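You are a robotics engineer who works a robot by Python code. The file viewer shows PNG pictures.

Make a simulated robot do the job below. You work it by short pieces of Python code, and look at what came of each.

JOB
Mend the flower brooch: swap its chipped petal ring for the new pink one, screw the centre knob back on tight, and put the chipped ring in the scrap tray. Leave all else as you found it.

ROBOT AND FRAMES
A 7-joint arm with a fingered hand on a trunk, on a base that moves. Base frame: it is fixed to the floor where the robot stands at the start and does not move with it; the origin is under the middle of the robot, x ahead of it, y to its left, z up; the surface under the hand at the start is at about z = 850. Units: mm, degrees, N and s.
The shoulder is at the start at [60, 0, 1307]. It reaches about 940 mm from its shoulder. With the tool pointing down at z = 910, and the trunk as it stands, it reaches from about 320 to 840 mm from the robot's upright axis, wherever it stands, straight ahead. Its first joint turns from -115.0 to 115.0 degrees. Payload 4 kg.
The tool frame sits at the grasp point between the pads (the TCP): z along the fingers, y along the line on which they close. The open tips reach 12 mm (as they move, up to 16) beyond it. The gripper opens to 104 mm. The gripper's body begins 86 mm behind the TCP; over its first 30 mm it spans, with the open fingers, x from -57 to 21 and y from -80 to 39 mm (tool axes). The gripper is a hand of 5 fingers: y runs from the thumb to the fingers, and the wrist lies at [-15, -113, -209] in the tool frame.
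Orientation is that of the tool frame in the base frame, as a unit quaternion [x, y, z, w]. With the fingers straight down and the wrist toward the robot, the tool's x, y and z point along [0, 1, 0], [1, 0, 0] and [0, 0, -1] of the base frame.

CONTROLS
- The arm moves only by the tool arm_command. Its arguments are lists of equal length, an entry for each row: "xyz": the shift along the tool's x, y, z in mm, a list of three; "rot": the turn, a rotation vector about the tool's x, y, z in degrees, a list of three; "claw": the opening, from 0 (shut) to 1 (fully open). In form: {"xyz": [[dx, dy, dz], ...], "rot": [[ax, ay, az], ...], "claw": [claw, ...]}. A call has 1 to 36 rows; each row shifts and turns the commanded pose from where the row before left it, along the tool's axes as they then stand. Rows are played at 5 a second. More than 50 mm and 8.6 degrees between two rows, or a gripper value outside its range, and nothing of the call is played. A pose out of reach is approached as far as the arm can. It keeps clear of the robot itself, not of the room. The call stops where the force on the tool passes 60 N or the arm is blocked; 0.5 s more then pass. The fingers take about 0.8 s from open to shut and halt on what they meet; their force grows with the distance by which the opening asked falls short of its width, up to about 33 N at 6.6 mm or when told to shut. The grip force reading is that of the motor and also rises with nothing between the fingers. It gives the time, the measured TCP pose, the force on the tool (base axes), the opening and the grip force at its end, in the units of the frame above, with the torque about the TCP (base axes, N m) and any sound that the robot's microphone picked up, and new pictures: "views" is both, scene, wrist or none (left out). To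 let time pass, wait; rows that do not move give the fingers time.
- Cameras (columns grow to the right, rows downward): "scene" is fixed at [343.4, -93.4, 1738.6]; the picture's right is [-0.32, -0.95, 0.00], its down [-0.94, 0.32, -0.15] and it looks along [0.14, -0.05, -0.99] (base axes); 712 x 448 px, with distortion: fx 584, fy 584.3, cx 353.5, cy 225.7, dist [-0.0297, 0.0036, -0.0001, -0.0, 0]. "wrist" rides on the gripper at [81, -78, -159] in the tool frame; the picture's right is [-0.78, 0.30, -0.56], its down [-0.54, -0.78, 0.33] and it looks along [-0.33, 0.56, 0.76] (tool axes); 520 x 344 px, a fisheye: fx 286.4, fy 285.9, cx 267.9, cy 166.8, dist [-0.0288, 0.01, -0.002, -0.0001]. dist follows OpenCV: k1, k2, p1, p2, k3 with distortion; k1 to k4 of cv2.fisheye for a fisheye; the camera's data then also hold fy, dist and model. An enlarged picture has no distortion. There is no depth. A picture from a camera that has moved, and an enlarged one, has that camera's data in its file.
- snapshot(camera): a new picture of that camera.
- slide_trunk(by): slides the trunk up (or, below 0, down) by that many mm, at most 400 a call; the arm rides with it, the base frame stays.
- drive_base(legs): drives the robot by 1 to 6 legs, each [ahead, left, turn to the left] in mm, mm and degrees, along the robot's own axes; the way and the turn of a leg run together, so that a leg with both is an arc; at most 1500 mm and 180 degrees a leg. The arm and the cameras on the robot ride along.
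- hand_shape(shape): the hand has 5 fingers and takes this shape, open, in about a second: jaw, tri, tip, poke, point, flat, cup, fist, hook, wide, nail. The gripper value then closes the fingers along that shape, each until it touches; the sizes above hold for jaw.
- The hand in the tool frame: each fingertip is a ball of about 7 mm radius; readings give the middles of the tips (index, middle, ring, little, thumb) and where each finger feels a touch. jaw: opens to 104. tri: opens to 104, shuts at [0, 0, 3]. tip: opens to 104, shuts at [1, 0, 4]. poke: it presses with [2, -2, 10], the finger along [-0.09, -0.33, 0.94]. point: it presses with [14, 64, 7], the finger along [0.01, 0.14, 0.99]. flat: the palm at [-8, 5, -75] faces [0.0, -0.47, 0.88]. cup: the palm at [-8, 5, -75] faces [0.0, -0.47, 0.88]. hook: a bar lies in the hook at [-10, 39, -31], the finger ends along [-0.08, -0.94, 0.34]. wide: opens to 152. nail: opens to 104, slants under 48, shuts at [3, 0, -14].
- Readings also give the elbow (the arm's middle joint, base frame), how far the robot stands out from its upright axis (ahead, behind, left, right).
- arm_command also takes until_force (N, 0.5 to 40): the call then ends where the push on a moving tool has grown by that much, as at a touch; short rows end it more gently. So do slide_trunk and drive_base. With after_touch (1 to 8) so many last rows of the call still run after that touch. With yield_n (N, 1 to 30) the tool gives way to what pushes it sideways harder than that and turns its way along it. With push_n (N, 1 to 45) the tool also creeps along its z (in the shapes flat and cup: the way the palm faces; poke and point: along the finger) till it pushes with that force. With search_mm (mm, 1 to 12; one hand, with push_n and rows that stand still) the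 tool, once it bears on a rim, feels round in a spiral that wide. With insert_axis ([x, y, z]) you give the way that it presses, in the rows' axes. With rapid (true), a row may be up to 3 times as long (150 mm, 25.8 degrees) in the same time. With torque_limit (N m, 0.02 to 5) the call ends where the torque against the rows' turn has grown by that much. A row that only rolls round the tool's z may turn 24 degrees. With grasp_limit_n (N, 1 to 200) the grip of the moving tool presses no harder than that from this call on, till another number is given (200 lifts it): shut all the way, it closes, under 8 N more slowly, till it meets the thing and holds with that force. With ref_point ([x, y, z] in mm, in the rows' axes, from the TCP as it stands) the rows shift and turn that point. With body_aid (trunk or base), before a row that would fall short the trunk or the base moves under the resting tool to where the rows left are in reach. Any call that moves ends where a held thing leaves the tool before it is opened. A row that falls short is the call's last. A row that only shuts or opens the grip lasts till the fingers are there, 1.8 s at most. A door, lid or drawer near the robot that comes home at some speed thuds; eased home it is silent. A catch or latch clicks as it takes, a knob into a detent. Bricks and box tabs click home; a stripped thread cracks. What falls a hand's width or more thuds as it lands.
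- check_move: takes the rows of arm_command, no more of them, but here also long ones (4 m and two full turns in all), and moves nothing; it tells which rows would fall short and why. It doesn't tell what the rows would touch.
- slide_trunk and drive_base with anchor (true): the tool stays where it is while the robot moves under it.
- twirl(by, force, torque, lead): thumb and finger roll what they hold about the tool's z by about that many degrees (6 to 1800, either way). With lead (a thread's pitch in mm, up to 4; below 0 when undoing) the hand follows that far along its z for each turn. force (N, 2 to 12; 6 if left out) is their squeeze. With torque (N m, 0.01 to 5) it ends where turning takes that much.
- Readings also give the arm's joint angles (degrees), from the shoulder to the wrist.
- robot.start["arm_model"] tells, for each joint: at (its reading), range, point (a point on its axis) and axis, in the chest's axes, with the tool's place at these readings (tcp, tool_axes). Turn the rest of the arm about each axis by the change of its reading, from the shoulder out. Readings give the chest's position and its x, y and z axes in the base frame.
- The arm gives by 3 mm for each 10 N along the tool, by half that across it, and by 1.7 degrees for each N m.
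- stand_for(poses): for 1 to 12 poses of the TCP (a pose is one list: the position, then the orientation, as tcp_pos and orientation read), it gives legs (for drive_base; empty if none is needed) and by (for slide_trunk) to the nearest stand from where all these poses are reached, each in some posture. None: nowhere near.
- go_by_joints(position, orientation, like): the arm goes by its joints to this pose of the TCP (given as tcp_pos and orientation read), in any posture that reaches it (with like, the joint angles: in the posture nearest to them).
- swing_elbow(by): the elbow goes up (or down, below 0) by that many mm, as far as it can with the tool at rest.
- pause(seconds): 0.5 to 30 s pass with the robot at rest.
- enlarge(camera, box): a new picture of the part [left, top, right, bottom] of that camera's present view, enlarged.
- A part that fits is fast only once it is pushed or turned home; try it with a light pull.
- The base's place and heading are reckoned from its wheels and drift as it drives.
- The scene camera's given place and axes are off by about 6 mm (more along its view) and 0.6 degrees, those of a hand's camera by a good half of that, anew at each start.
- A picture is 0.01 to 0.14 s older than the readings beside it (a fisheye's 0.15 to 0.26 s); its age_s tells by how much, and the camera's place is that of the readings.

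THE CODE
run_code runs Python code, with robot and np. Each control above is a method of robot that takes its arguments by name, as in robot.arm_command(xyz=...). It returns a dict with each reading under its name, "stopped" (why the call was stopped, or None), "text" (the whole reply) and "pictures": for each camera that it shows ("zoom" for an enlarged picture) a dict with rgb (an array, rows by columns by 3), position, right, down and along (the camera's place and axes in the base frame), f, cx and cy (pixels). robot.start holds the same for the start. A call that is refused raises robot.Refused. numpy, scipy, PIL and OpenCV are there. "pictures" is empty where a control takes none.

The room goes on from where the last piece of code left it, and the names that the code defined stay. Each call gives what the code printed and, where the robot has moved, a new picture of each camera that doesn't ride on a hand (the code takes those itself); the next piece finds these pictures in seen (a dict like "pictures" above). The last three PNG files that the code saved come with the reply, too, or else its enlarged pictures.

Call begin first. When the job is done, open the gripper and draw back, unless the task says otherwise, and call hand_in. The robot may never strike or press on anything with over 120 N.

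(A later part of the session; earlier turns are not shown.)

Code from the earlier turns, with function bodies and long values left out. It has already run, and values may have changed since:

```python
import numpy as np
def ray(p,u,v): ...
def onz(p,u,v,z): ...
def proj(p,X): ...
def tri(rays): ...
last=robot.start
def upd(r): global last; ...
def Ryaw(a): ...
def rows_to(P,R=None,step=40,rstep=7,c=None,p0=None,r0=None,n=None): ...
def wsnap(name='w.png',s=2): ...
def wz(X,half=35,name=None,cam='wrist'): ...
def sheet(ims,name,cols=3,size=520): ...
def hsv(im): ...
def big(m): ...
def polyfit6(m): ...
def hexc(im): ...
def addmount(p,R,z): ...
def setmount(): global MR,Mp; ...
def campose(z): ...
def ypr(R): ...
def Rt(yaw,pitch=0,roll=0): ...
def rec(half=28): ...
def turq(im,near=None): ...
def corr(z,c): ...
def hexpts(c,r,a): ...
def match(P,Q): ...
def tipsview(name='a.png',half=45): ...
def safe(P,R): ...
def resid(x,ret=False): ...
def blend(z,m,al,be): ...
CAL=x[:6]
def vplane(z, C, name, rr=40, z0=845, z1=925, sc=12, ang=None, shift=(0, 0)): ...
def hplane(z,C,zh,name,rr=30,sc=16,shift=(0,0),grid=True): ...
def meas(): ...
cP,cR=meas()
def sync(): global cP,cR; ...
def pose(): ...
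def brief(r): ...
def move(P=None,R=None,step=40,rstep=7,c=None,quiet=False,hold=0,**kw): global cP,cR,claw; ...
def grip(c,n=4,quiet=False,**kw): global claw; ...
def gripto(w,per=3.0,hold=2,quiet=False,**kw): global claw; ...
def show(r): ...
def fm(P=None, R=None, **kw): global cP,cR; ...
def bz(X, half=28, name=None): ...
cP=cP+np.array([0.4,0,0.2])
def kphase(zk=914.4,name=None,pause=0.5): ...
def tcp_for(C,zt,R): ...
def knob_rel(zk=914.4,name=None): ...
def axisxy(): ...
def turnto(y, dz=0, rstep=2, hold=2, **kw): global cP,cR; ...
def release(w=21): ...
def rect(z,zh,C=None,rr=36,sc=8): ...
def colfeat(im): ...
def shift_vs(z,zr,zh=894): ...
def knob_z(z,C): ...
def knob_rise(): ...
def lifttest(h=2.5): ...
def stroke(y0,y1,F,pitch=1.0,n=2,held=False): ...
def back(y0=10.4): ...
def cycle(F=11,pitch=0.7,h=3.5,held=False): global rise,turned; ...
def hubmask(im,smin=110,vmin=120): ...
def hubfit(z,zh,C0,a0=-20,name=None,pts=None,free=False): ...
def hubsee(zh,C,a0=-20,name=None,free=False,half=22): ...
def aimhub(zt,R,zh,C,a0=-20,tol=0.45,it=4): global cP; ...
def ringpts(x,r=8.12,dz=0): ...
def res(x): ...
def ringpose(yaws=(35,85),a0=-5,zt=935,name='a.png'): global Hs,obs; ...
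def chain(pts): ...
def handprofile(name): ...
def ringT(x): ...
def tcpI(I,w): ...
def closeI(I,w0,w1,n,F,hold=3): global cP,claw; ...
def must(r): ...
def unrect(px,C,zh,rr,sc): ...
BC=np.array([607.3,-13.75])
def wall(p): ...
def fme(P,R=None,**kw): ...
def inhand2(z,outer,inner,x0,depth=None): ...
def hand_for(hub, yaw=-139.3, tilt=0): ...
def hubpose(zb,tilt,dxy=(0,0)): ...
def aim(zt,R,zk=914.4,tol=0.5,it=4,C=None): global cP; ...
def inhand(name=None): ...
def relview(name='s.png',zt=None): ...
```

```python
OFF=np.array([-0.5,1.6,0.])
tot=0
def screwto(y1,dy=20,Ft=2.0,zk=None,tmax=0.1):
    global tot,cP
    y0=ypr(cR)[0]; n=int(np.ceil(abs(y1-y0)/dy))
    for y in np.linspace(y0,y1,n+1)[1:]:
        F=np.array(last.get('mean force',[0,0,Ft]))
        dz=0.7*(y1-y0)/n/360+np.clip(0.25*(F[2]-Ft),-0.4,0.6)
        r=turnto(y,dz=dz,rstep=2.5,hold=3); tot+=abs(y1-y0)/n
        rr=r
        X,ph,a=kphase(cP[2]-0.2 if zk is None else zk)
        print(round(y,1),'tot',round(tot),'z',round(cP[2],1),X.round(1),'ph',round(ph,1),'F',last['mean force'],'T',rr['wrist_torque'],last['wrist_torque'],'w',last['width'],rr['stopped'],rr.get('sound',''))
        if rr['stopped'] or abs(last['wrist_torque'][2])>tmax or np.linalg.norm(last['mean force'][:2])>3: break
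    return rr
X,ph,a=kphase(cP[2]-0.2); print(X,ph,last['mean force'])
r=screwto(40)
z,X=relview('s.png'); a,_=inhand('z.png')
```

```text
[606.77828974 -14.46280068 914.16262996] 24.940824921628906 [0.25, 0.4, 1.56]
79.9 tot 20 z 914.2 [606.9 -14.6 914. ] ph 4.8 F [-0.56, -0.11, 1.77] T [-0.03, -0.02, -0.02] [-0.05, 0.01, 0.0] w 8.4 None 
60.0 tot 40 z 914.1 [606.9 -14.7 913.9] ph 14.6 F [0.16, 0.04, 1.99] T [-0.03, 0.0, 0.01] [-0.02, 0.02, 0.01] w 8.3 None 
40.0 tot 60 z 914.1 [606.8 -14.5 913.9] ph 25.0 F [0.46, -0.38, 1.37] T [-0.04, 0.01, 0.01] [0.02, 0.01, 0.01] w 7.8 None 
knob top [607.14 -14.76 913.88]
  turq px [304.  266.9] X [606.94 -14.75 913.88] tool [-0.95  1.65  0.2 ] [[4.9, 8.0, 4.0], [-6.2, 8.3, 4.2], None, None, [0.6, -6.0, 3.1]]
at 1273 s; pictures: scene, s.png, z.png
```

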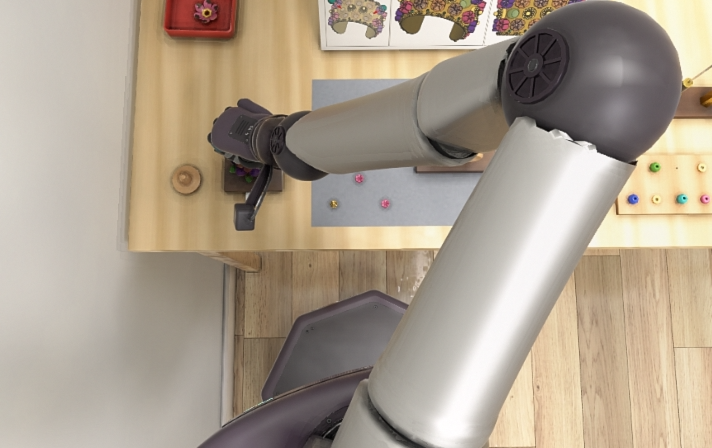

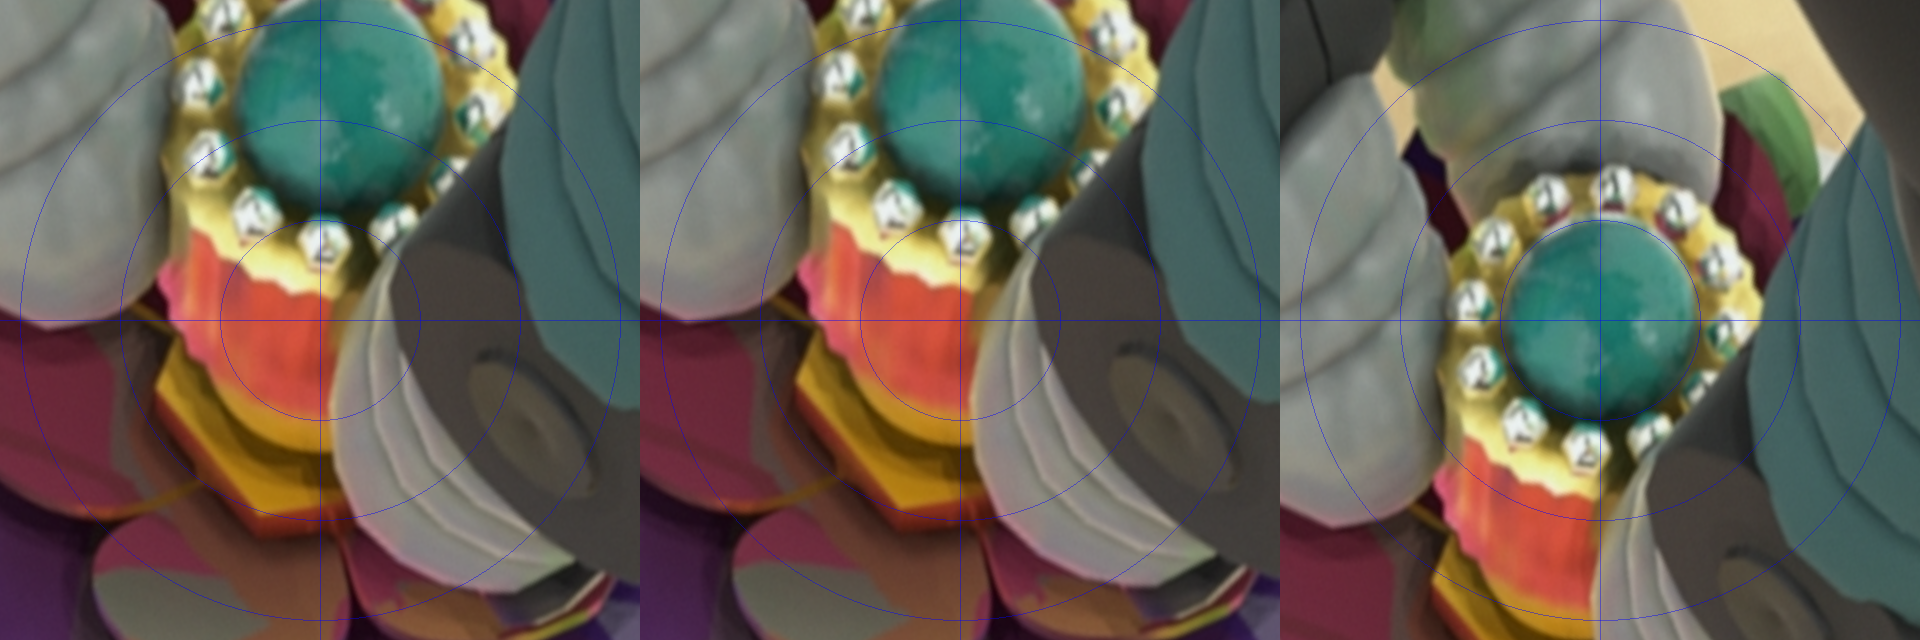

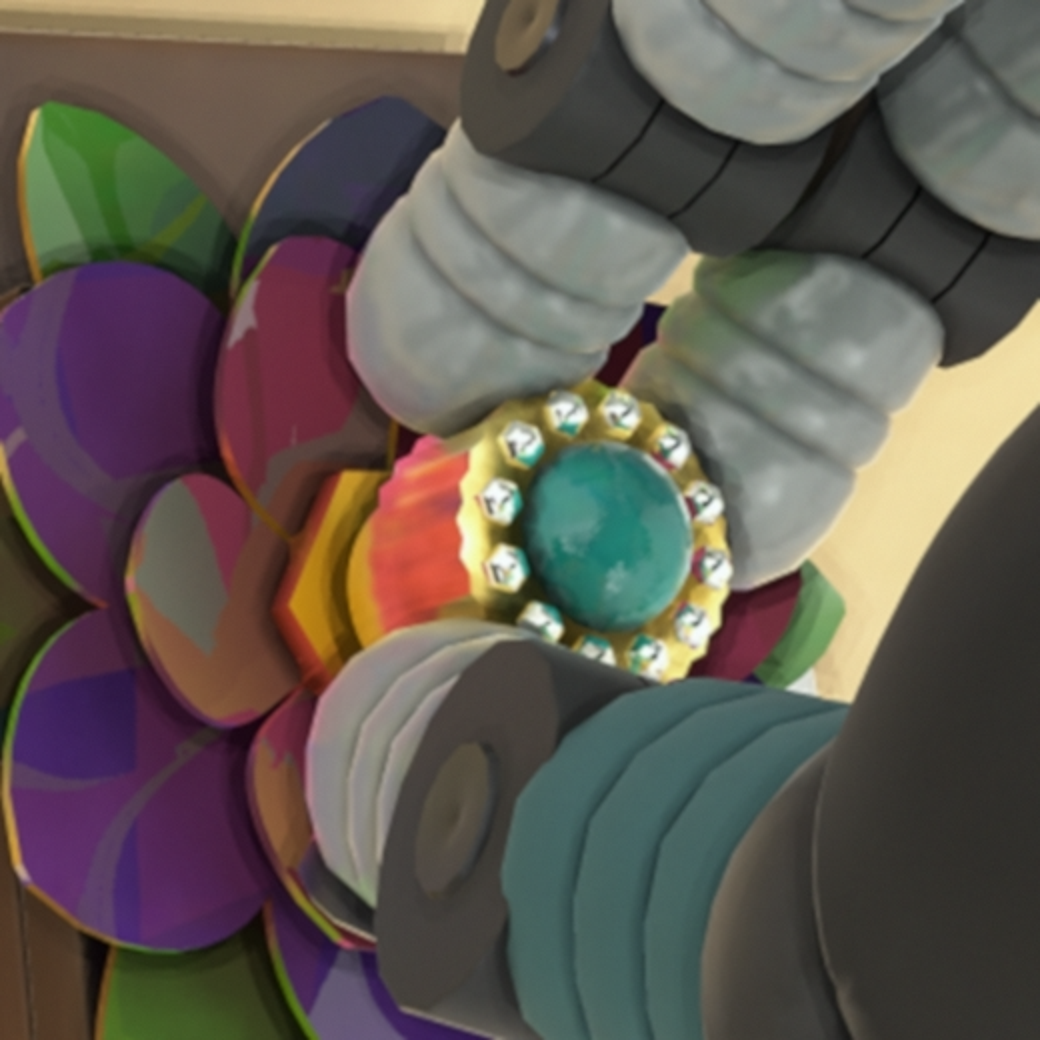

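```python
r=screwto(-20)
print(last['joint angles'],last['elbow'],wall(last['elbow']))
z0=cP[2]
r=must(move(cP+[0,0,1.0],step=0.5,hold=3,quiet=True)); print(r['mean force'])
s,za,zb=lifttest(2.5)
r=must(move([cP[0],cP[1],z0+0.3],step=0.7,hold=3,quiet=True)); print(r['mean force'])
sheet([za['rgb'],zb['rgb']],'s.png',cols=2,size=za['rgb'].shape[1])
```

```text
20.0 tot 80 z 914.2 [607.2 -15.1 914. ] ph 5.2 F [0.94, -0.17, 1.25] T [0.0, -0.02, 0.03] [-0.01, 0.01, 0.01] w 8.8 None 
-0.0 tot 100 z 913.9 [607.3 -15.  913.7] ph 15.0 F [1.36, 0.11, 1.99] T [0.03, -0.03, 0.0] [0.01, 0.01, 0.03] w 7.1 None 
-20.0 tot 120 z 913.9 [607.2 -15.  913.7] ph 22.6 F [0.98, -0.34, 0.83] T [-0.01, 0.01, -0.01] [0.0, -0.01, 0.01] w 9.5 None 
[26.1, 63.6, 39.2, 122.3, 44.5, -54.5, -42.6] [470.5, -188.3, 1415.4] 395.589
[0.41, -0.56, -0.81]
   lift: petals moved in view by [-0.02  0.11] 0.98 F [0.61, -0.1, -0.67]
[0.8, -0.81, -0.1]
at 1287 s; pictures: scene, s.png
```

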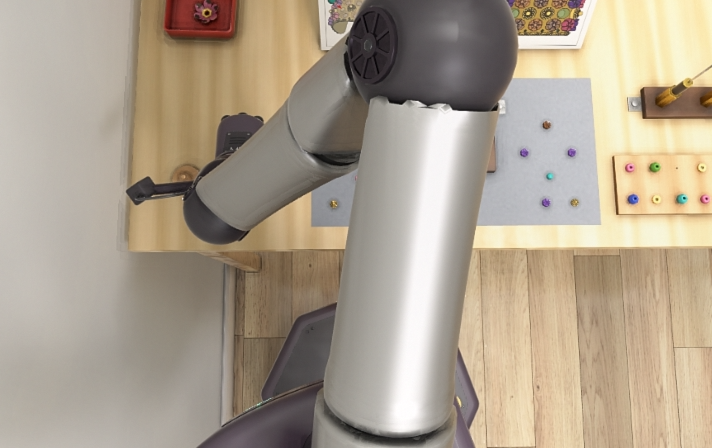

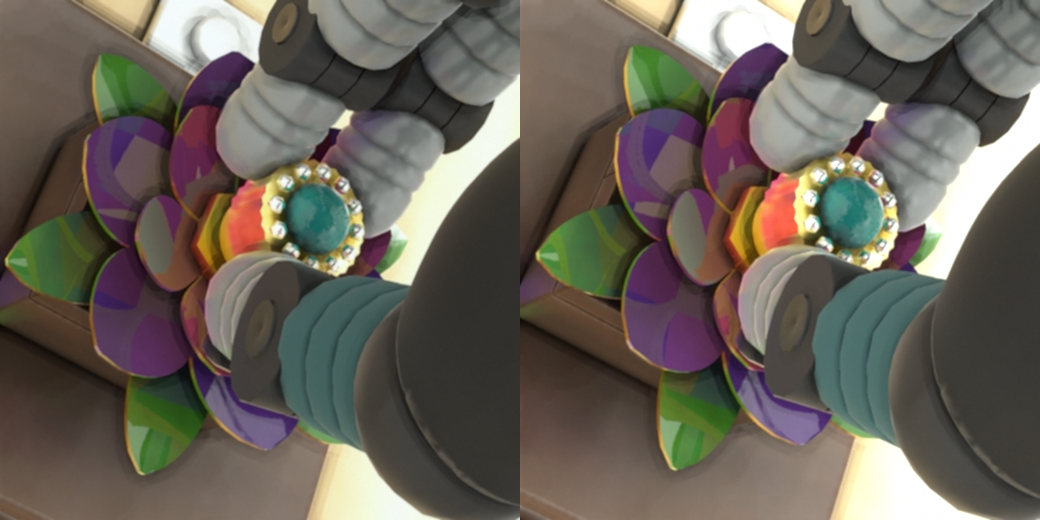

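```python
r=must(move(cP+[0,0,-0.5],step=0.5,hold=3,quiet=True)); print(r['mean force'])
BC=np.array([607.0,-14.7]); rise=-0.4; OFF=np.array([-0.4,1.9,0.])
back(110)
print(last['joint angles'],last['elbow'])
z=bz([BC[0],BC[1],905],36,'z.png')
```

```text
[1.22, 0.02, 0.54]
  aim [-0.03 -0.4 ] [-0.   0.7  0.6] phase 22.2 
[42.9, 74.1, 50.3, 91.1, -22.7, 51.3, -105.3] [433.9, -276.2, 1350.8]
at 1299 s; pictures: scene, z.png
```

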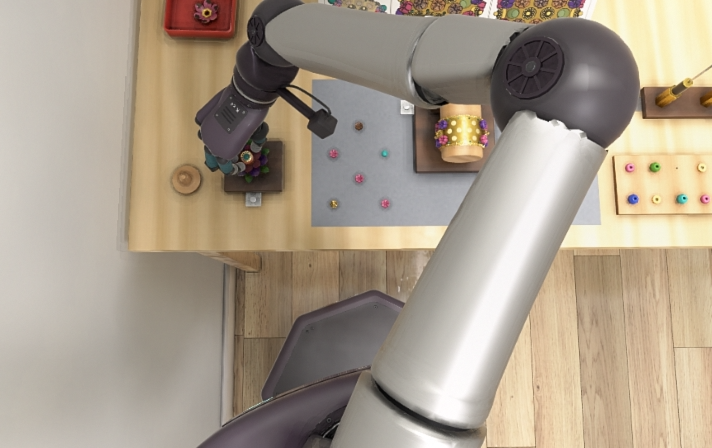

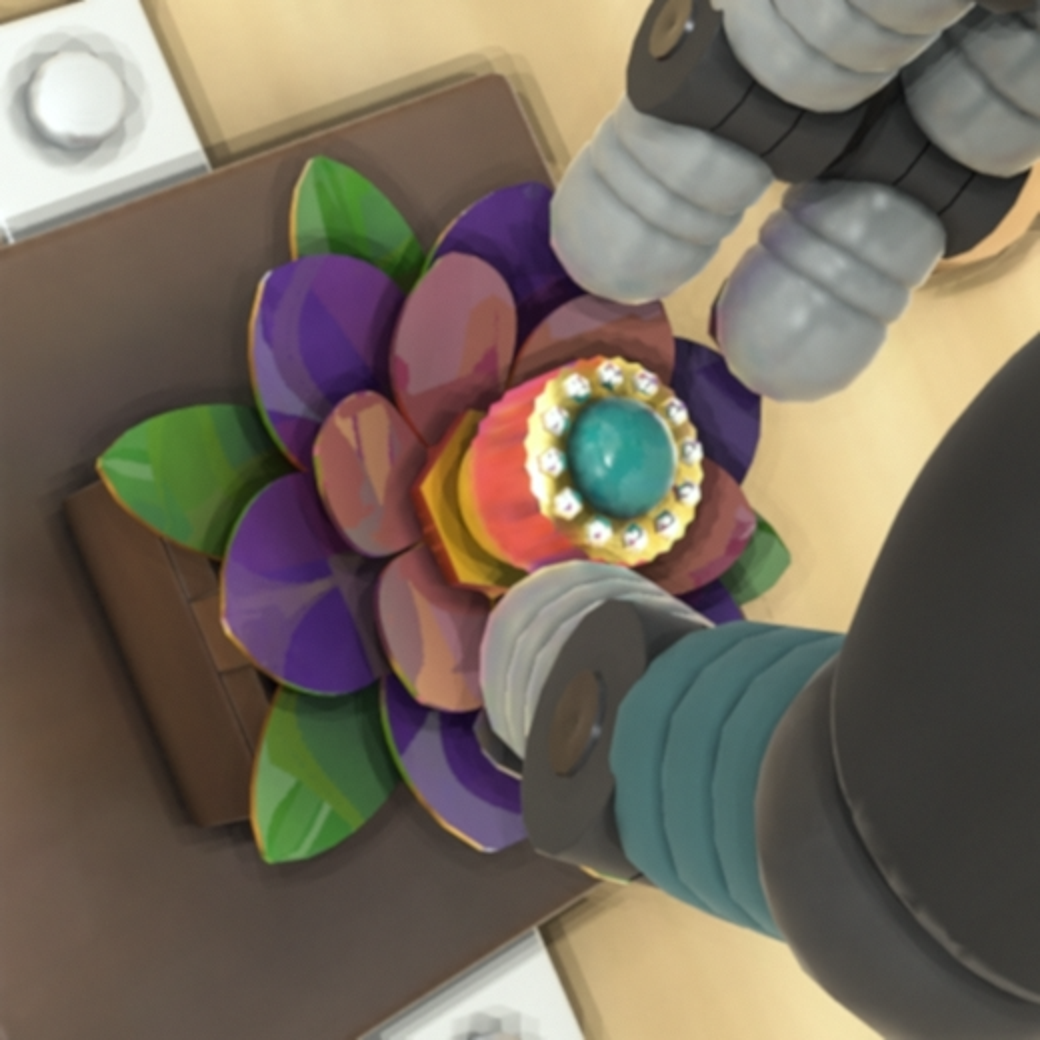

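```python
def cw(y0=110,y1=-10,F=10,n=3,tmax=0.07):
    global tot,rise
    r=must(move(tcp_for(BC,915.3+rise,Rt(y0)),Rt(y0),step=2,hold=2,quiet=True)); f0=r.get('mean force'); t0=r.get('touch')
    r=gripto(8,per=1.5,hold=2,grasp_limit_n=6,quiet=True)
    r=gripto(0,per=2,hold=4,grasp_limit_n=F,quiet=True)
    X,ph,a=kphase(914.4+rise); print(y0,X.round(1),'ph',round(ph,1),'F0',f0,t0,'F',last['mean force'],'T',last['wrist_torque'],last.get('touch'))
    for y in np.linspace(y0,y1,n+1)[1:]:
        Fz=last['mean force'][2]
        d=0.7*(y1-y0)/n/360
        r=turnto(y,hold=3,dz=d+np.clip(0.25*(Fz-1.0),-0.3,0.5),rstep=2.5); tot+=abs(y1-y0)/n; rise+=d
        X,ph,a=kphase(914.4+rise)
        Tz=0.5*(r['wrist_torque'][2]+last['wrist_torque'][2])
        print('  ',round(y,1),'tot',round(tot),'z',round(cP[2],1),X.round(1),'ph',round(ph,1),'F',last['mean force'],'Tz',round(Tz,3),'w',last['width'],r['stopped'],r.get('sound',''))
        if np.linalg.norm(X[:2]-BC)>3 or r['stopped']: raise Exception('check')
        if abs(Tz)>tmax: print('torque up'); return False
    return True
for k in range(2):
    if not cw(): break
    back(110)
z=bz([BC[0],BC[1],905],36,'z.png')
```

```text
110 [606.7 -14.3 914. ] ph 22.2 F0 [-0.3, 0.23, -0.21] None F [0.81, -1.53, 0.88] T [-0.04, 0.01, 0.01] [[3.7, 9.4, 2.6], [-5.6, 8.7, 2.7], None, None, [-0.4, -16.0, 10.0]]
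   70.0 tot 160 z 914.8 [605.9 -13.4 913.9] ph 0.9 F [2.6, -1.1, 1.16] Tz 0.11 w 15.0 None 
torque up
at 1324 s; pictures: scene, z.png
```

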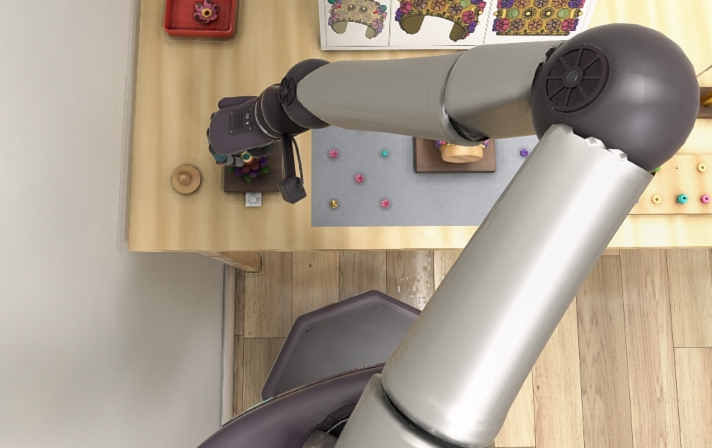

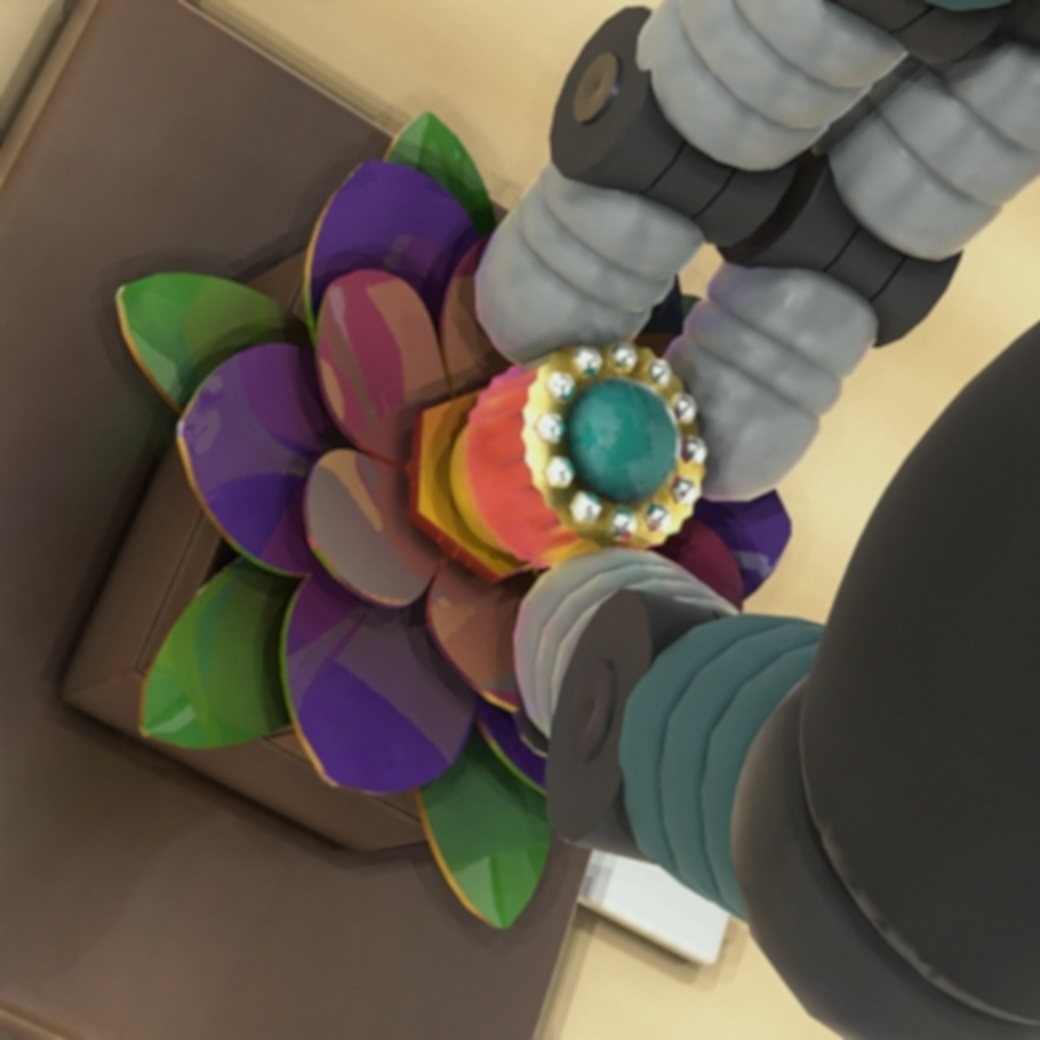

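```python
r=gripto(12,per=3,hold=2,grasp_limit_n=4); r=gripto(22,per=1.2,hold=2)
r=must(move(cP+[0,0,10],step=3,hold=2))
r=turnto(72,rstep=5)
aim(925+rise,Rt(72),zk=914.4+rise,tol=0.7,it=3)
z=bz([BC[0],BC[1],905],36,'z.png')
```

```text
t 1325.3 c 12.0 w 15.6 g 4.3 I [9.3, 13.6, 4.1] T [-4.2, -13.0, 2.1] F [2.92, -1.22, 1.56] T [0.0, -0.05, 0.08] {'touch': [[5.1, 9.9, 4.4], [-10.2, 12.2, 6.9], None, None, [-3.1, -16.9, 8.7]]} None
t 1327.7 c 22.0 w 21.4 g 0.0 I [9.2, 17.6, 4.1] T [0.9, -19.9, 2.9] F [1.64, -0.5, 1.28] T [0.02, 0.0, 0.01] {} None
t 1329.0 cmd [606.  -16.3 924.8] [70.  0.  0.] err [0.1 0.7 0.5] [ 0.   0.3 -0.2] F [-0.05, 0.3, 0.03] T [0.0, 0.02, 0.01] w 21.4 g 0.1 stop None
  aim [0.12 0.15] [0.5 0.6 0.5] phase 1.2
at 1331 s; pictures: scene, z.png
```

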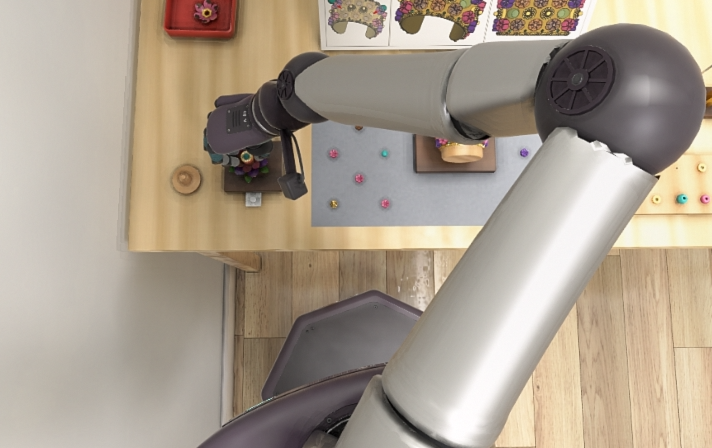

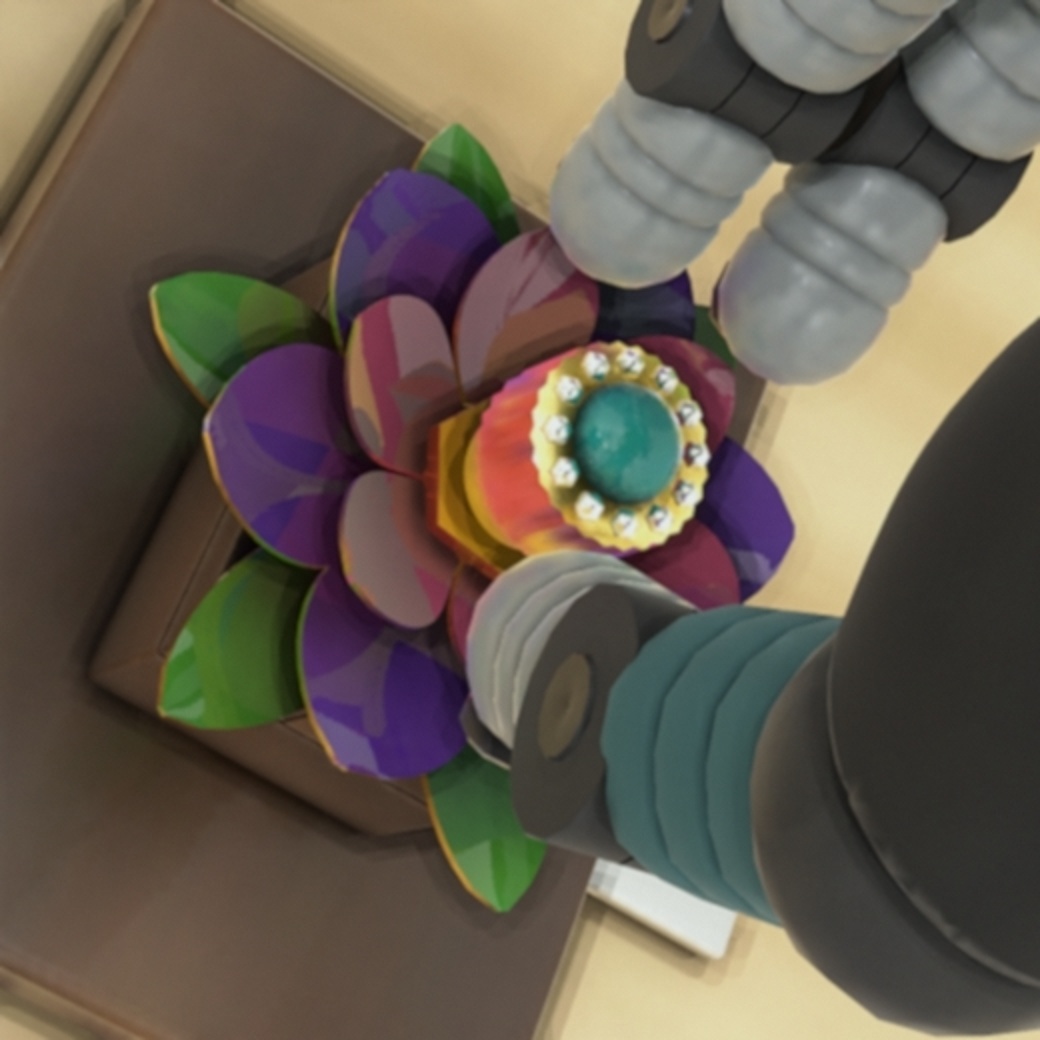

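```python
def sideview(name='v.png'):
    fme([cP[0],cP[1],970],step=10,quiet=True)
    fme([590,-20,1000],Rt(30),step=12,rstep=5,quiet=True)
    fme([560,-20,1000],Rt(30,-25),step=12,rstep=5,quiet=True)
    fme([535,-15,950],Rt(30,-58),step=8,rstep=4)
    upd(robot.pause(seconds=0.5))
    z=bz([BC[0],BC[1],898],32,'z.png'); vplane(z,BC,name,rr=30,z0=880,z1=925,sc=18); return z
zs1=sideview()
```

```text
joints [49.9, 61.3, 49.1, 108.3, -11.9, 23.6, -81.3] elbow [385.7, -283.3, 1426.1] wall 512
    joints [45.0, 45.1, 42.3, 126.3, 7.5, -9.7, -56.6] elbow [363.4, -226.9, 1503.5] wall 466
    joints [76.5, 74.8, 52.8, 137.2, -25.5, -27.8, -65.3] elbow [266.3, -377.7, 1347.6] wall 639
t 1339.1 cmd [535. -15. 950.] [ 30. -58.   0.] err [ 0.1 -0.7  1.3] [ 0.3  0.1 -0.1] F [-0.67, 0.16, 0.1] T [-0.01, -0.01, 0.0] w 21.4 g 0.1 stop None
    joints [87.3, 103.1, 28.7, 121.1, -102.5, -51.7, -31.5] elbow [204.1, -387.8, 1181.2] wall 668
elev 13.3 azim 4.0
at 1340 s; pictures: scene, z.png, v.png
```

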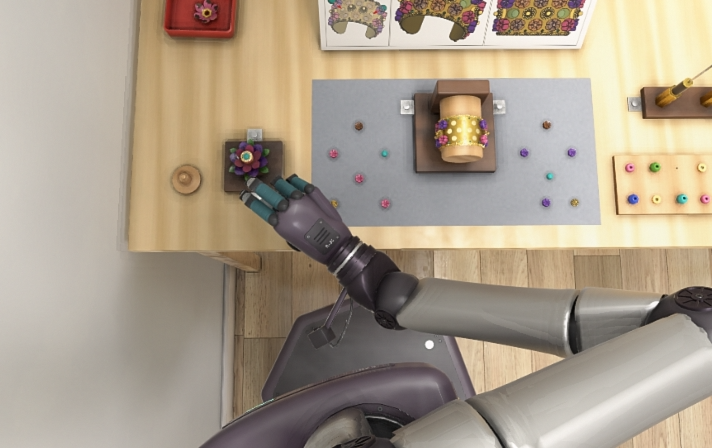

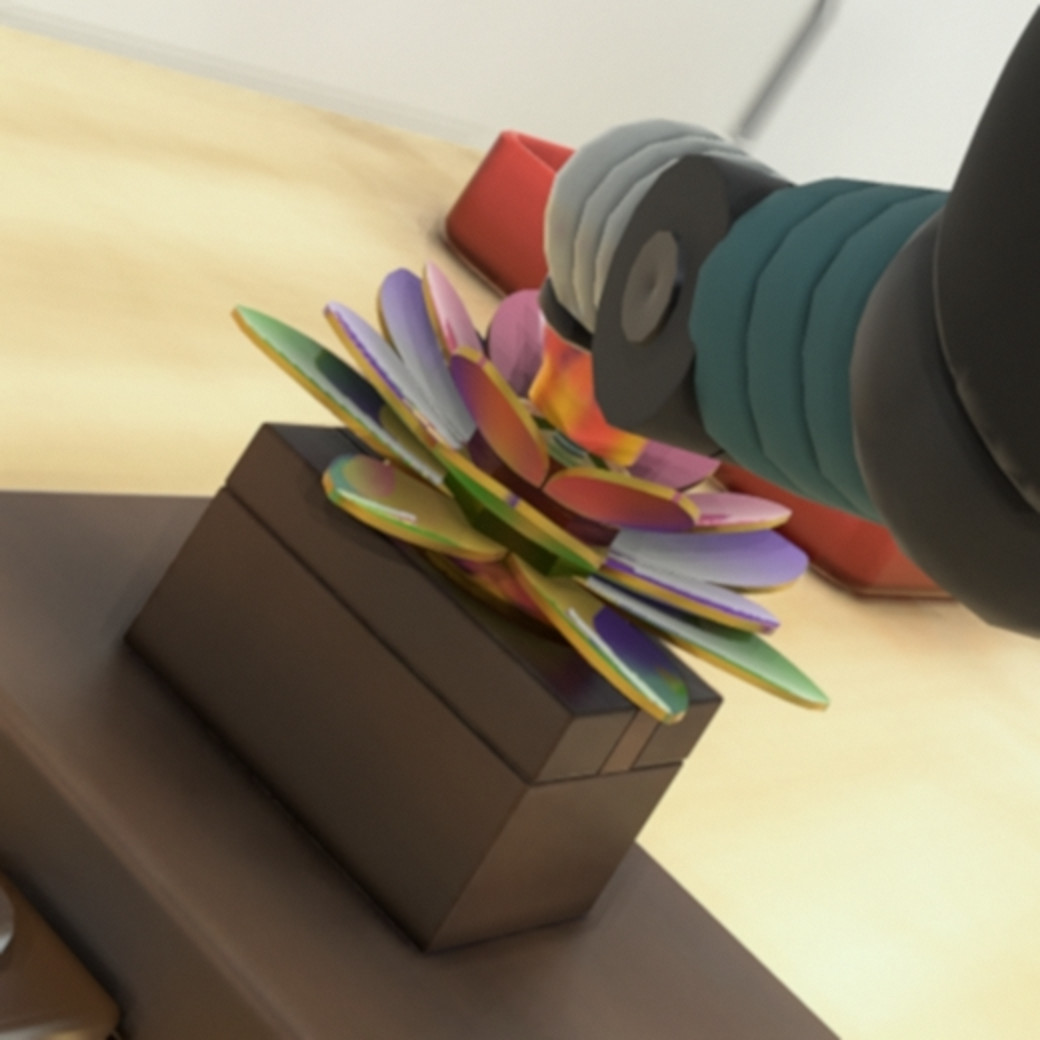

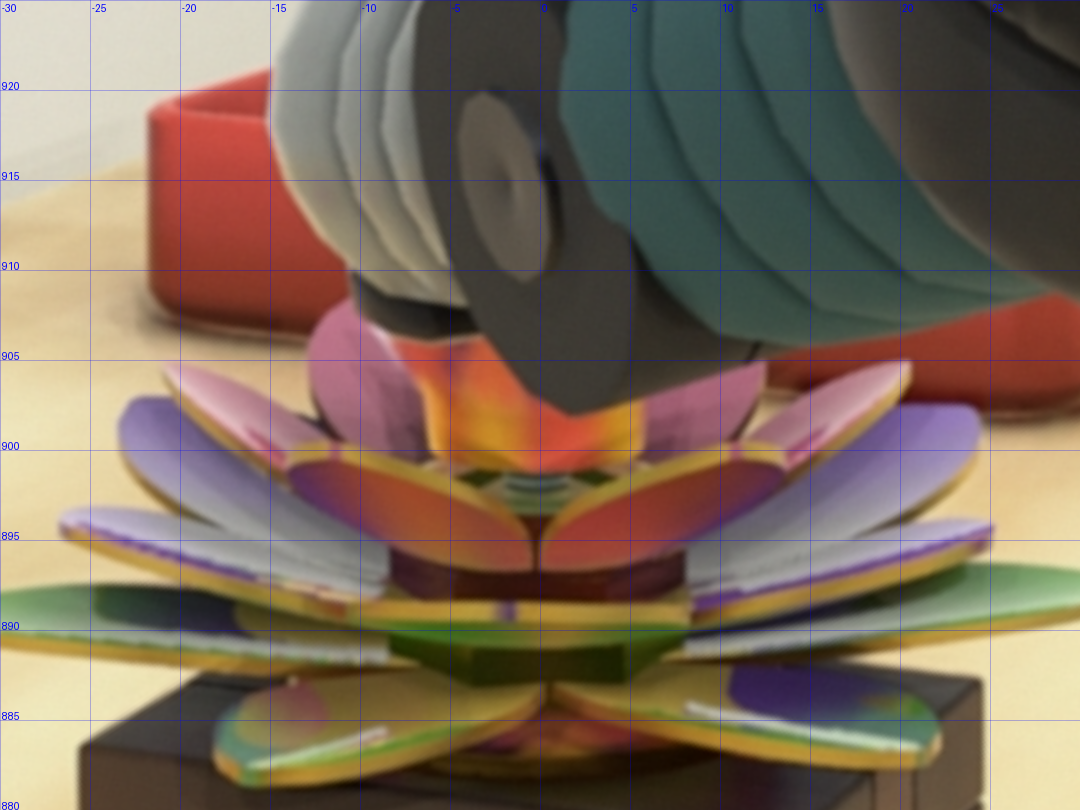

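```python
def fromside(y):
    fme([560,-20,1000],Rt(30,-25),step=10,rstep=4,quiet=True)
    fme([590,-20,1000],Rt(30),step=12,rstep=5,quiet=True)
    fme(tcp_for(BC,965,Rt(y)),Rt(y),step=12,rstep=5,quiet=True)
    fme(tcp_for(BC,940,Rt(y)),Rt(y),step=8,quiet=True)
rise=1.9; OFF=np.array([-0.2,1.3,0.])
fromside(124)
gripto(17,per=1.2,hold=2,grasp_limit_n=6)
aim(925+rise,Rt(124),zk=914.4+rise,tol=0.6,it=4)
z=bz([BC[0],BC[1],905],36,'z.png')
```

```text
joints [72.3, 70.2, 48.8, 137.2, -33.4, -31.2, -53.8] elbow [288.8, -363.0, 1376.2] wall 618
    joints [43.1, 44.0, 40.0, 126.3, -1.0, -9.5, -47.3] elbow [365.0, -214.2, 1510.2] wall 453
    joints [43.4, 75.6, 59.5, 87.9, -30.9, 66.3, -107.2] elbow [432.8, -283.4, 1343.7] wall 498
    joints [42.5, 78.1, 57.6, 86.8, -32.2, 64.5, -108.2] elbow [442.2, -281.5, 1329.6] wall 493
t 1350.9 c 17.0 w 17.6 g 0.1 I [8.9, 15.7, 4.5] T [0.5, -17.5, 3.2] F [0.16, -0.14, 0.11] T [-0.01, -0.01, 0.01] {} None
  aim [ 0.08 -1.36] [-0.7  1.1  0.5] phase 1.3 
  aim [ 0.27 -0.94] [ 0.1 -0.7  0.9] phase 1.1 
  aim [-0.35  0.14] [ 0.4 -0.2 -0.3] phase 1.3
at 1355 s; pictures: scene, z.png
```

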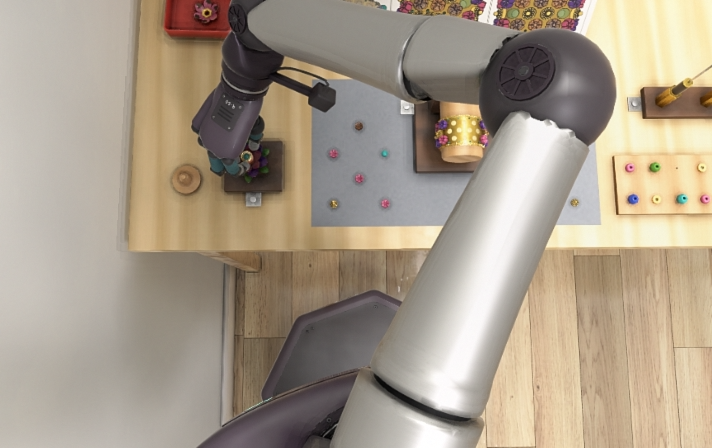

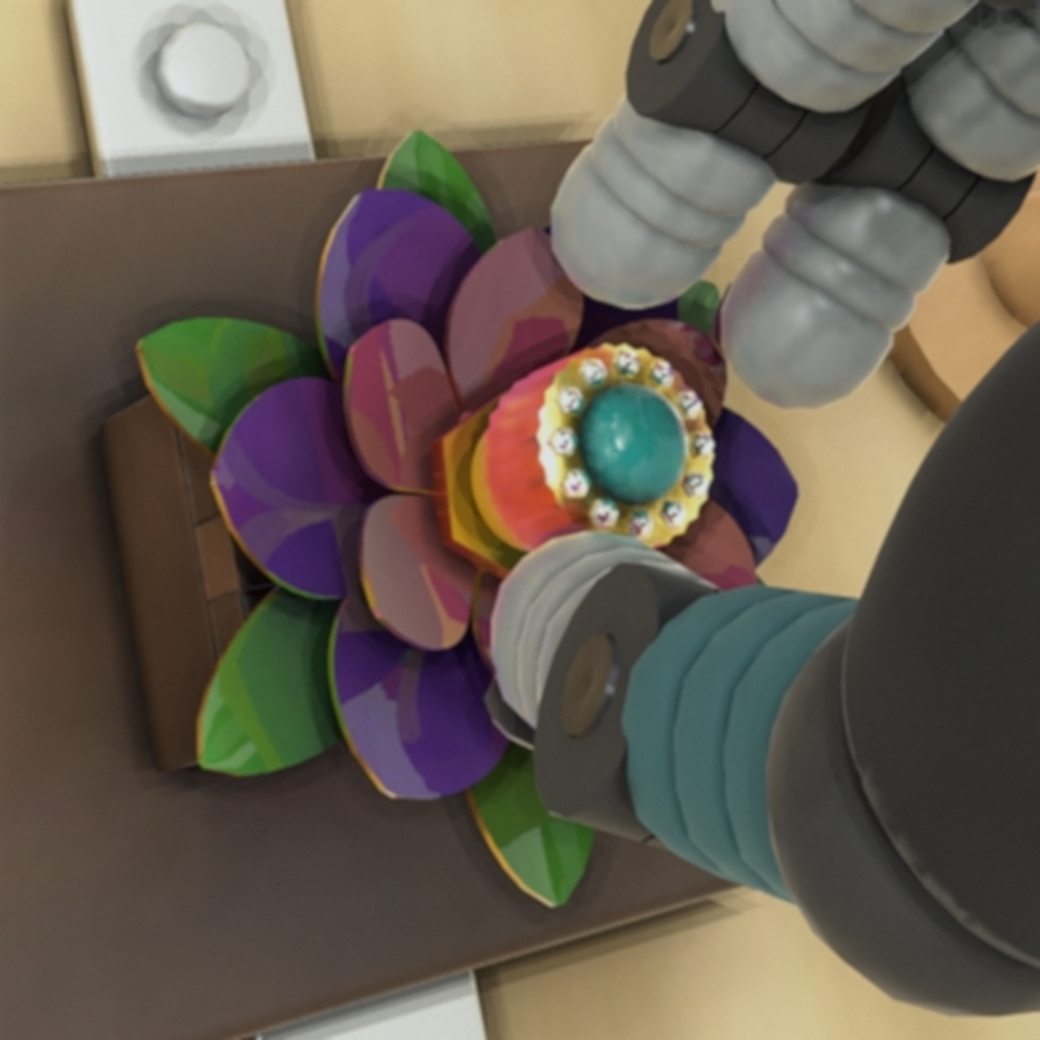

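```python
def take(y0,F):
    r=must(move(tcp_for(BC,915.3+rise,Rt(y0)),Rt(y0),step=2,hold=2,quiet=True)); f0=r.get('mean force'); t0=r.get('touch')
    r=gripto(8,per=1.5,hold=2,grasp_limit_n=6,quiet=True)
    r=gripto(0,per=2,hold=4,grasp_limit_n=F,quiet=True)
    X,ph,a=kphase(914.4+rise); t=last.get('touch')
    print(y0,X.round(1),'ph',round(ph,1),'F0',f0,t0,'F',last['mean force'],'T',last['wrist_torque'],'w',last['width'],t)
    if t is None or any(t[i] is None or np.hypot(t[i][0]-OFF[0],t[i][1]-OFF[1])>10.5 for i in (0,1,4)): raise Exception('bad grip')
def cw(y0=124,y1=4,F=10,n=3,tmax=0.07,held=False):
    global tot,rise
    if not held: take(y0,F)
    for y in np.linspace(y0,y1,n+1)[1:]:
        Fz=last['mean force'][2]
        d=0.7*(y1-y0)/n/360
        r=turnto(y,hold=3,dz=d+np.clip(0.25*(Fz-0.8),-0.3,0.5),rstep=2.5); tot+=abs(y1-y0)/n; rise=max(0,rise+d)
        X,ph,a=kphase(914.4+rise)
        Tz=0.5*(r['wrist_torque'][2]+last['wrist_torque'][2])
        print('  ',round(y,1),'tot',round(tot),'z',round(cP[2],1),X.round(1),'ph',round(ph,1),'F',last['mean force'],'Tz',round(Tz,3),'w',last['width'],r['stopped'],r.get('sound',''))
        if np.linalg.norm(X[:2]-BC)>3 or r['stopped']: raise Exception('check')
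        if abs(Tz)>tmax: print('torque up'); return False
    return True
def back(y0=124):
    gripto(10,per=2,hold=2,quiet=True); gripto(17.5,per=1.2,hold=2,quiet=True)
    must(move(cP+[0,0,9.5],step=3,hold=1,quiet=True))
    r=must(turnto(y0,rstep=7))
    aim(925+rise,Rt(y0),zk=914.4+rise,tol=0.7,it=3)
tot=140
ok=cw()
a,_=inhand('z.png')
```

```text
124 [606.6 -14.7 916.3] ph 1.2 F0 [0.07, -0.53, 0.25] None F [-0.02, 0.25, 0.25] T [-0.01, 0.02, -0.02] w 12.8 [[3.8, 8.0, 3.4], [-5.3, 8.7, 3.3], None, None, [-1.4, -6.0, 1.9]]
   84.0 tot 180 z 917.0 [606.5 -14.8 916.2] ph 26.7 F [-0.3, 0.39, 0.12] Tz 0.02 w 11.1 None 
   44.0 tot 220 z 916.7 [606.7 -14.5 916.1] ph 16.5 F [-0.27, 0.85, 1.17] Tz 0.025 w 13.0 None 
   4.0 tot 260 z 916.8 [606.9 -14.4 916.1] ph 8.4 F [-0.15, 0.48, 0.15] Tz -0.02 w 13.2 None 
  turq px [291.4 266.9] X [606.56 -14.12 916.55] tool [0.41 0.9  0.2 ] [[5.2, 7.4, 3.0], [-5.1, 7.5, 3.0], None, None, [-1.0, -6.9, 2.1]]
at 1375 s; pictures: scene, z.png
```

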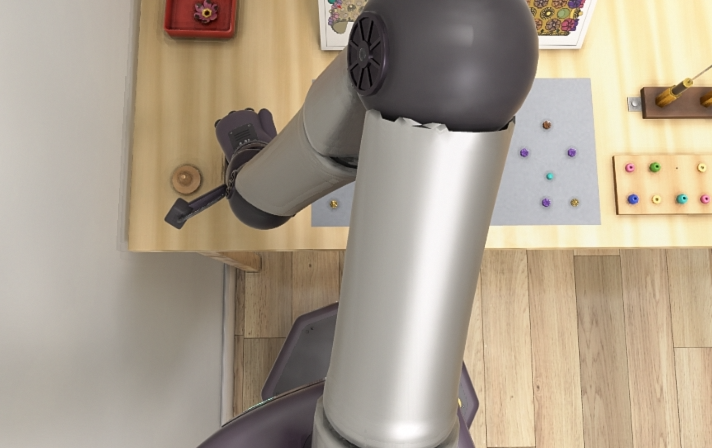

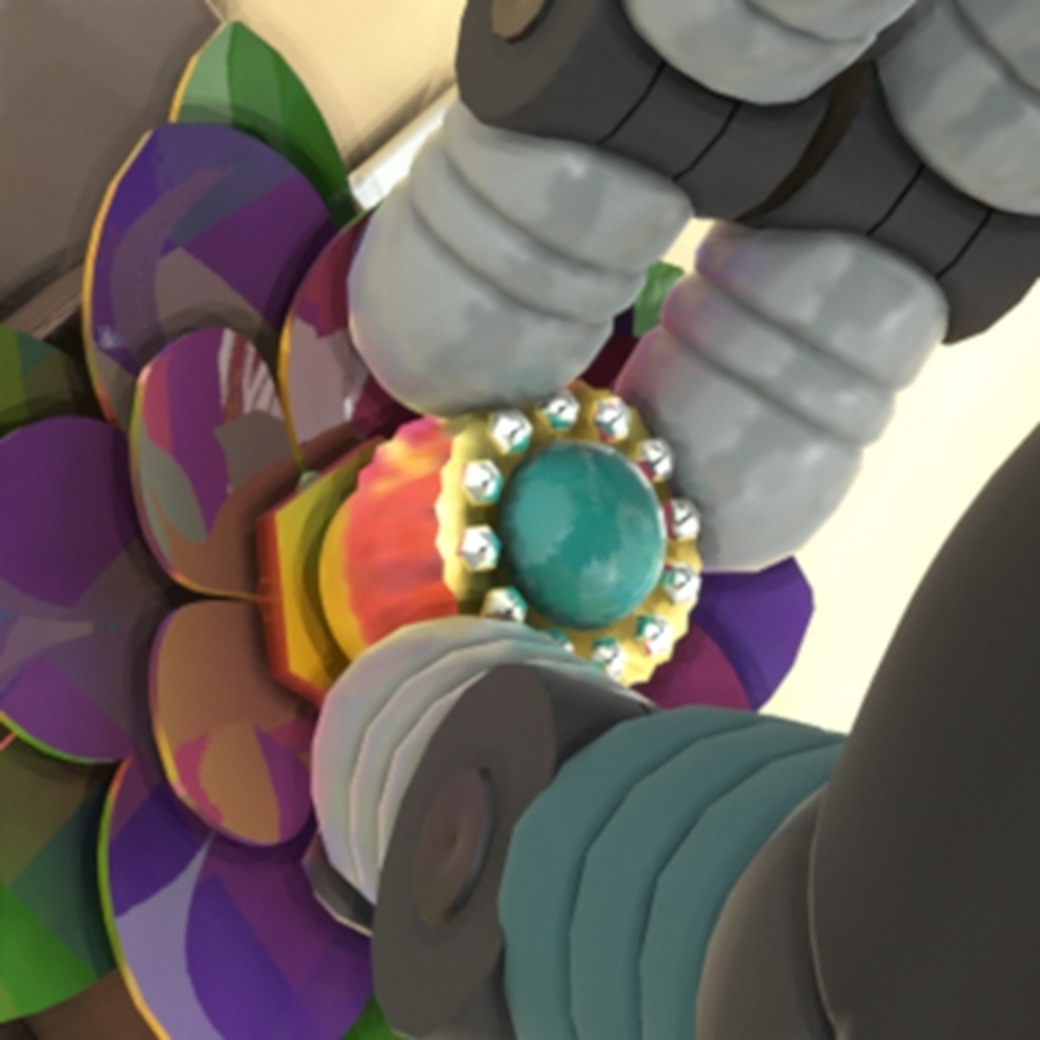

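```python
show(last)
for k in range(3):
    back(124)
    ok=cw()
    if not ok: break
show(last)
a,_=inhand('z.png')
```

```text
t 1374.6 c 0.0 w 13.2 g 7.1 I [9.1, 10.4, 3.0] T [0.1, -12.0, 1.1] F [-0.08, -0.06, -0.36] T [-0.04, 0.03, 0.03] {'touch': [[5.2, 7.4, 3.0], [-5.1, 7.5, 3.0], None, None, [-1.0, -6.9, 2.1]]} None
  aim [-0.47  0.03] [ 0.5 -0.7 -0.3] phase 6.8 
124 [606.4 -15.5 916.1] ph 7.1 F0 [-0.04, 0.13, -0.72] None F [0.01, 0.22, 0.36] T [0.01, 0.02, -0.01] w 12.1 [[3.9, 8.9, 3.7], [-6.1, 8.7, 4.2], None, None, [-0.7, -6.1, 3.7]]
   84.0 tot 300 z 916.8 [605.9 -14.5 916. ] ph 28.4 F [-0.54, 0.88, 1.47] Tz 0.025 w 10.4 None 
   44.0 tot 340 z 916.9 [606.6 -14.  915.9] ph 20.6 F [-0.29, 0.7, 0.67] Tz 0.03 w 11.6 None 
   4.0 tot 380 z 916.8 [606.9 -13.6 915.8] ph 8.7 F [-0.11, 1.37, 0.94] Tz 0.005 w 10.9 None 
  aim [-1.21 -0.72] [ 0.7 -0.6  0.6] phase 10.7 
  aim [ 0.12 -0.  ] [-0.2 -1.4  0.2] phase 10.5 
124 [607.3 -14.  915.8] ph 9.7 F0 [-0.15, 0.05, -0.41] None F [0.24, 0.15, -0.18] T [0.01, 0.02, 0.0] w 10.3 [[4.2, 8.1, 4.0], [-5.6, 8.5, 4.1], None, None, [-1.2, -6.5, 2.3]]
   84.0 tot 420 z 916.4 [607.5 -15.  915.8] ph 1.2 F [-0.94, 0.42, 0.06] Tz -0.005 w 9.7 None 
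   44.0 tot 460 z 916.1 [607.4 -15.  915.7] ph 19.6 F [0.21, 1.35, 1.84] Tz 0.005 w 10.1 None 
   4.0 tot 500 z 916.3 [607.2 -15.4 915.6] ph 11.2 F [0.18, 1.4, 0.7] Tz 0.0 w 8.9 None 
  aim [0.07 0.3 ] [-0.8 -1.2  0.9] phase 13.3 
124 [606.6 -14.4 915.6] ph 12.0 F0 [-0.01, 0.33, -0.02] None F [0.38, 0.14, 1.21] T [0.0, -0.02, 0.01] w 12.3 [[4.0, 8.2, 1.9], [-5.8, 10.0, 3.8], None, None, [0.0, -6.0, 1.6]]
   84.0 tot 540 z 916.5 [607.2 -14.2 915.5] ph 2.1 F [-1.59, 0.11, 1.85] Tz -0.015 w 9.9 None 
   44.0 tot 580 z 916.7 [608.2 -14.4 915.4] ph 24.1 F [0.4, 0.92, -0.31] Tz 0.02 w 12.6 None 
   4.0 tot 620 z 916.4 [607.8 -14.9 915.4] ph 10.4 F [0.36, 1.12, 1.51] Tz 0.0 w 10.9 None 
t 1468.1 c 0.0 w 10.9 g 9.8 I [7.6, 12.5, 3.6] T [-0.9, -10.9, 2.7] F [0.36, 1.12, 1.51] T [0.02, -0.04, -0.01] {'touch': [[4.4, 8.7, 4.0], [-5.6, 8.9, 2.9], None, None, [-0.2, -5.2, 2.2]]} None
  turq px [296.6 261.5] X [607.41 -14.42 916.15] tool [0.05 1.73 0.2 ] [[5.5, 9.3, 4.5], [-4.4, 8.8, 3.7], None, None, [0.0, -5.7, 1.2]]
at 1469 s; pictures: scene, z.png
```

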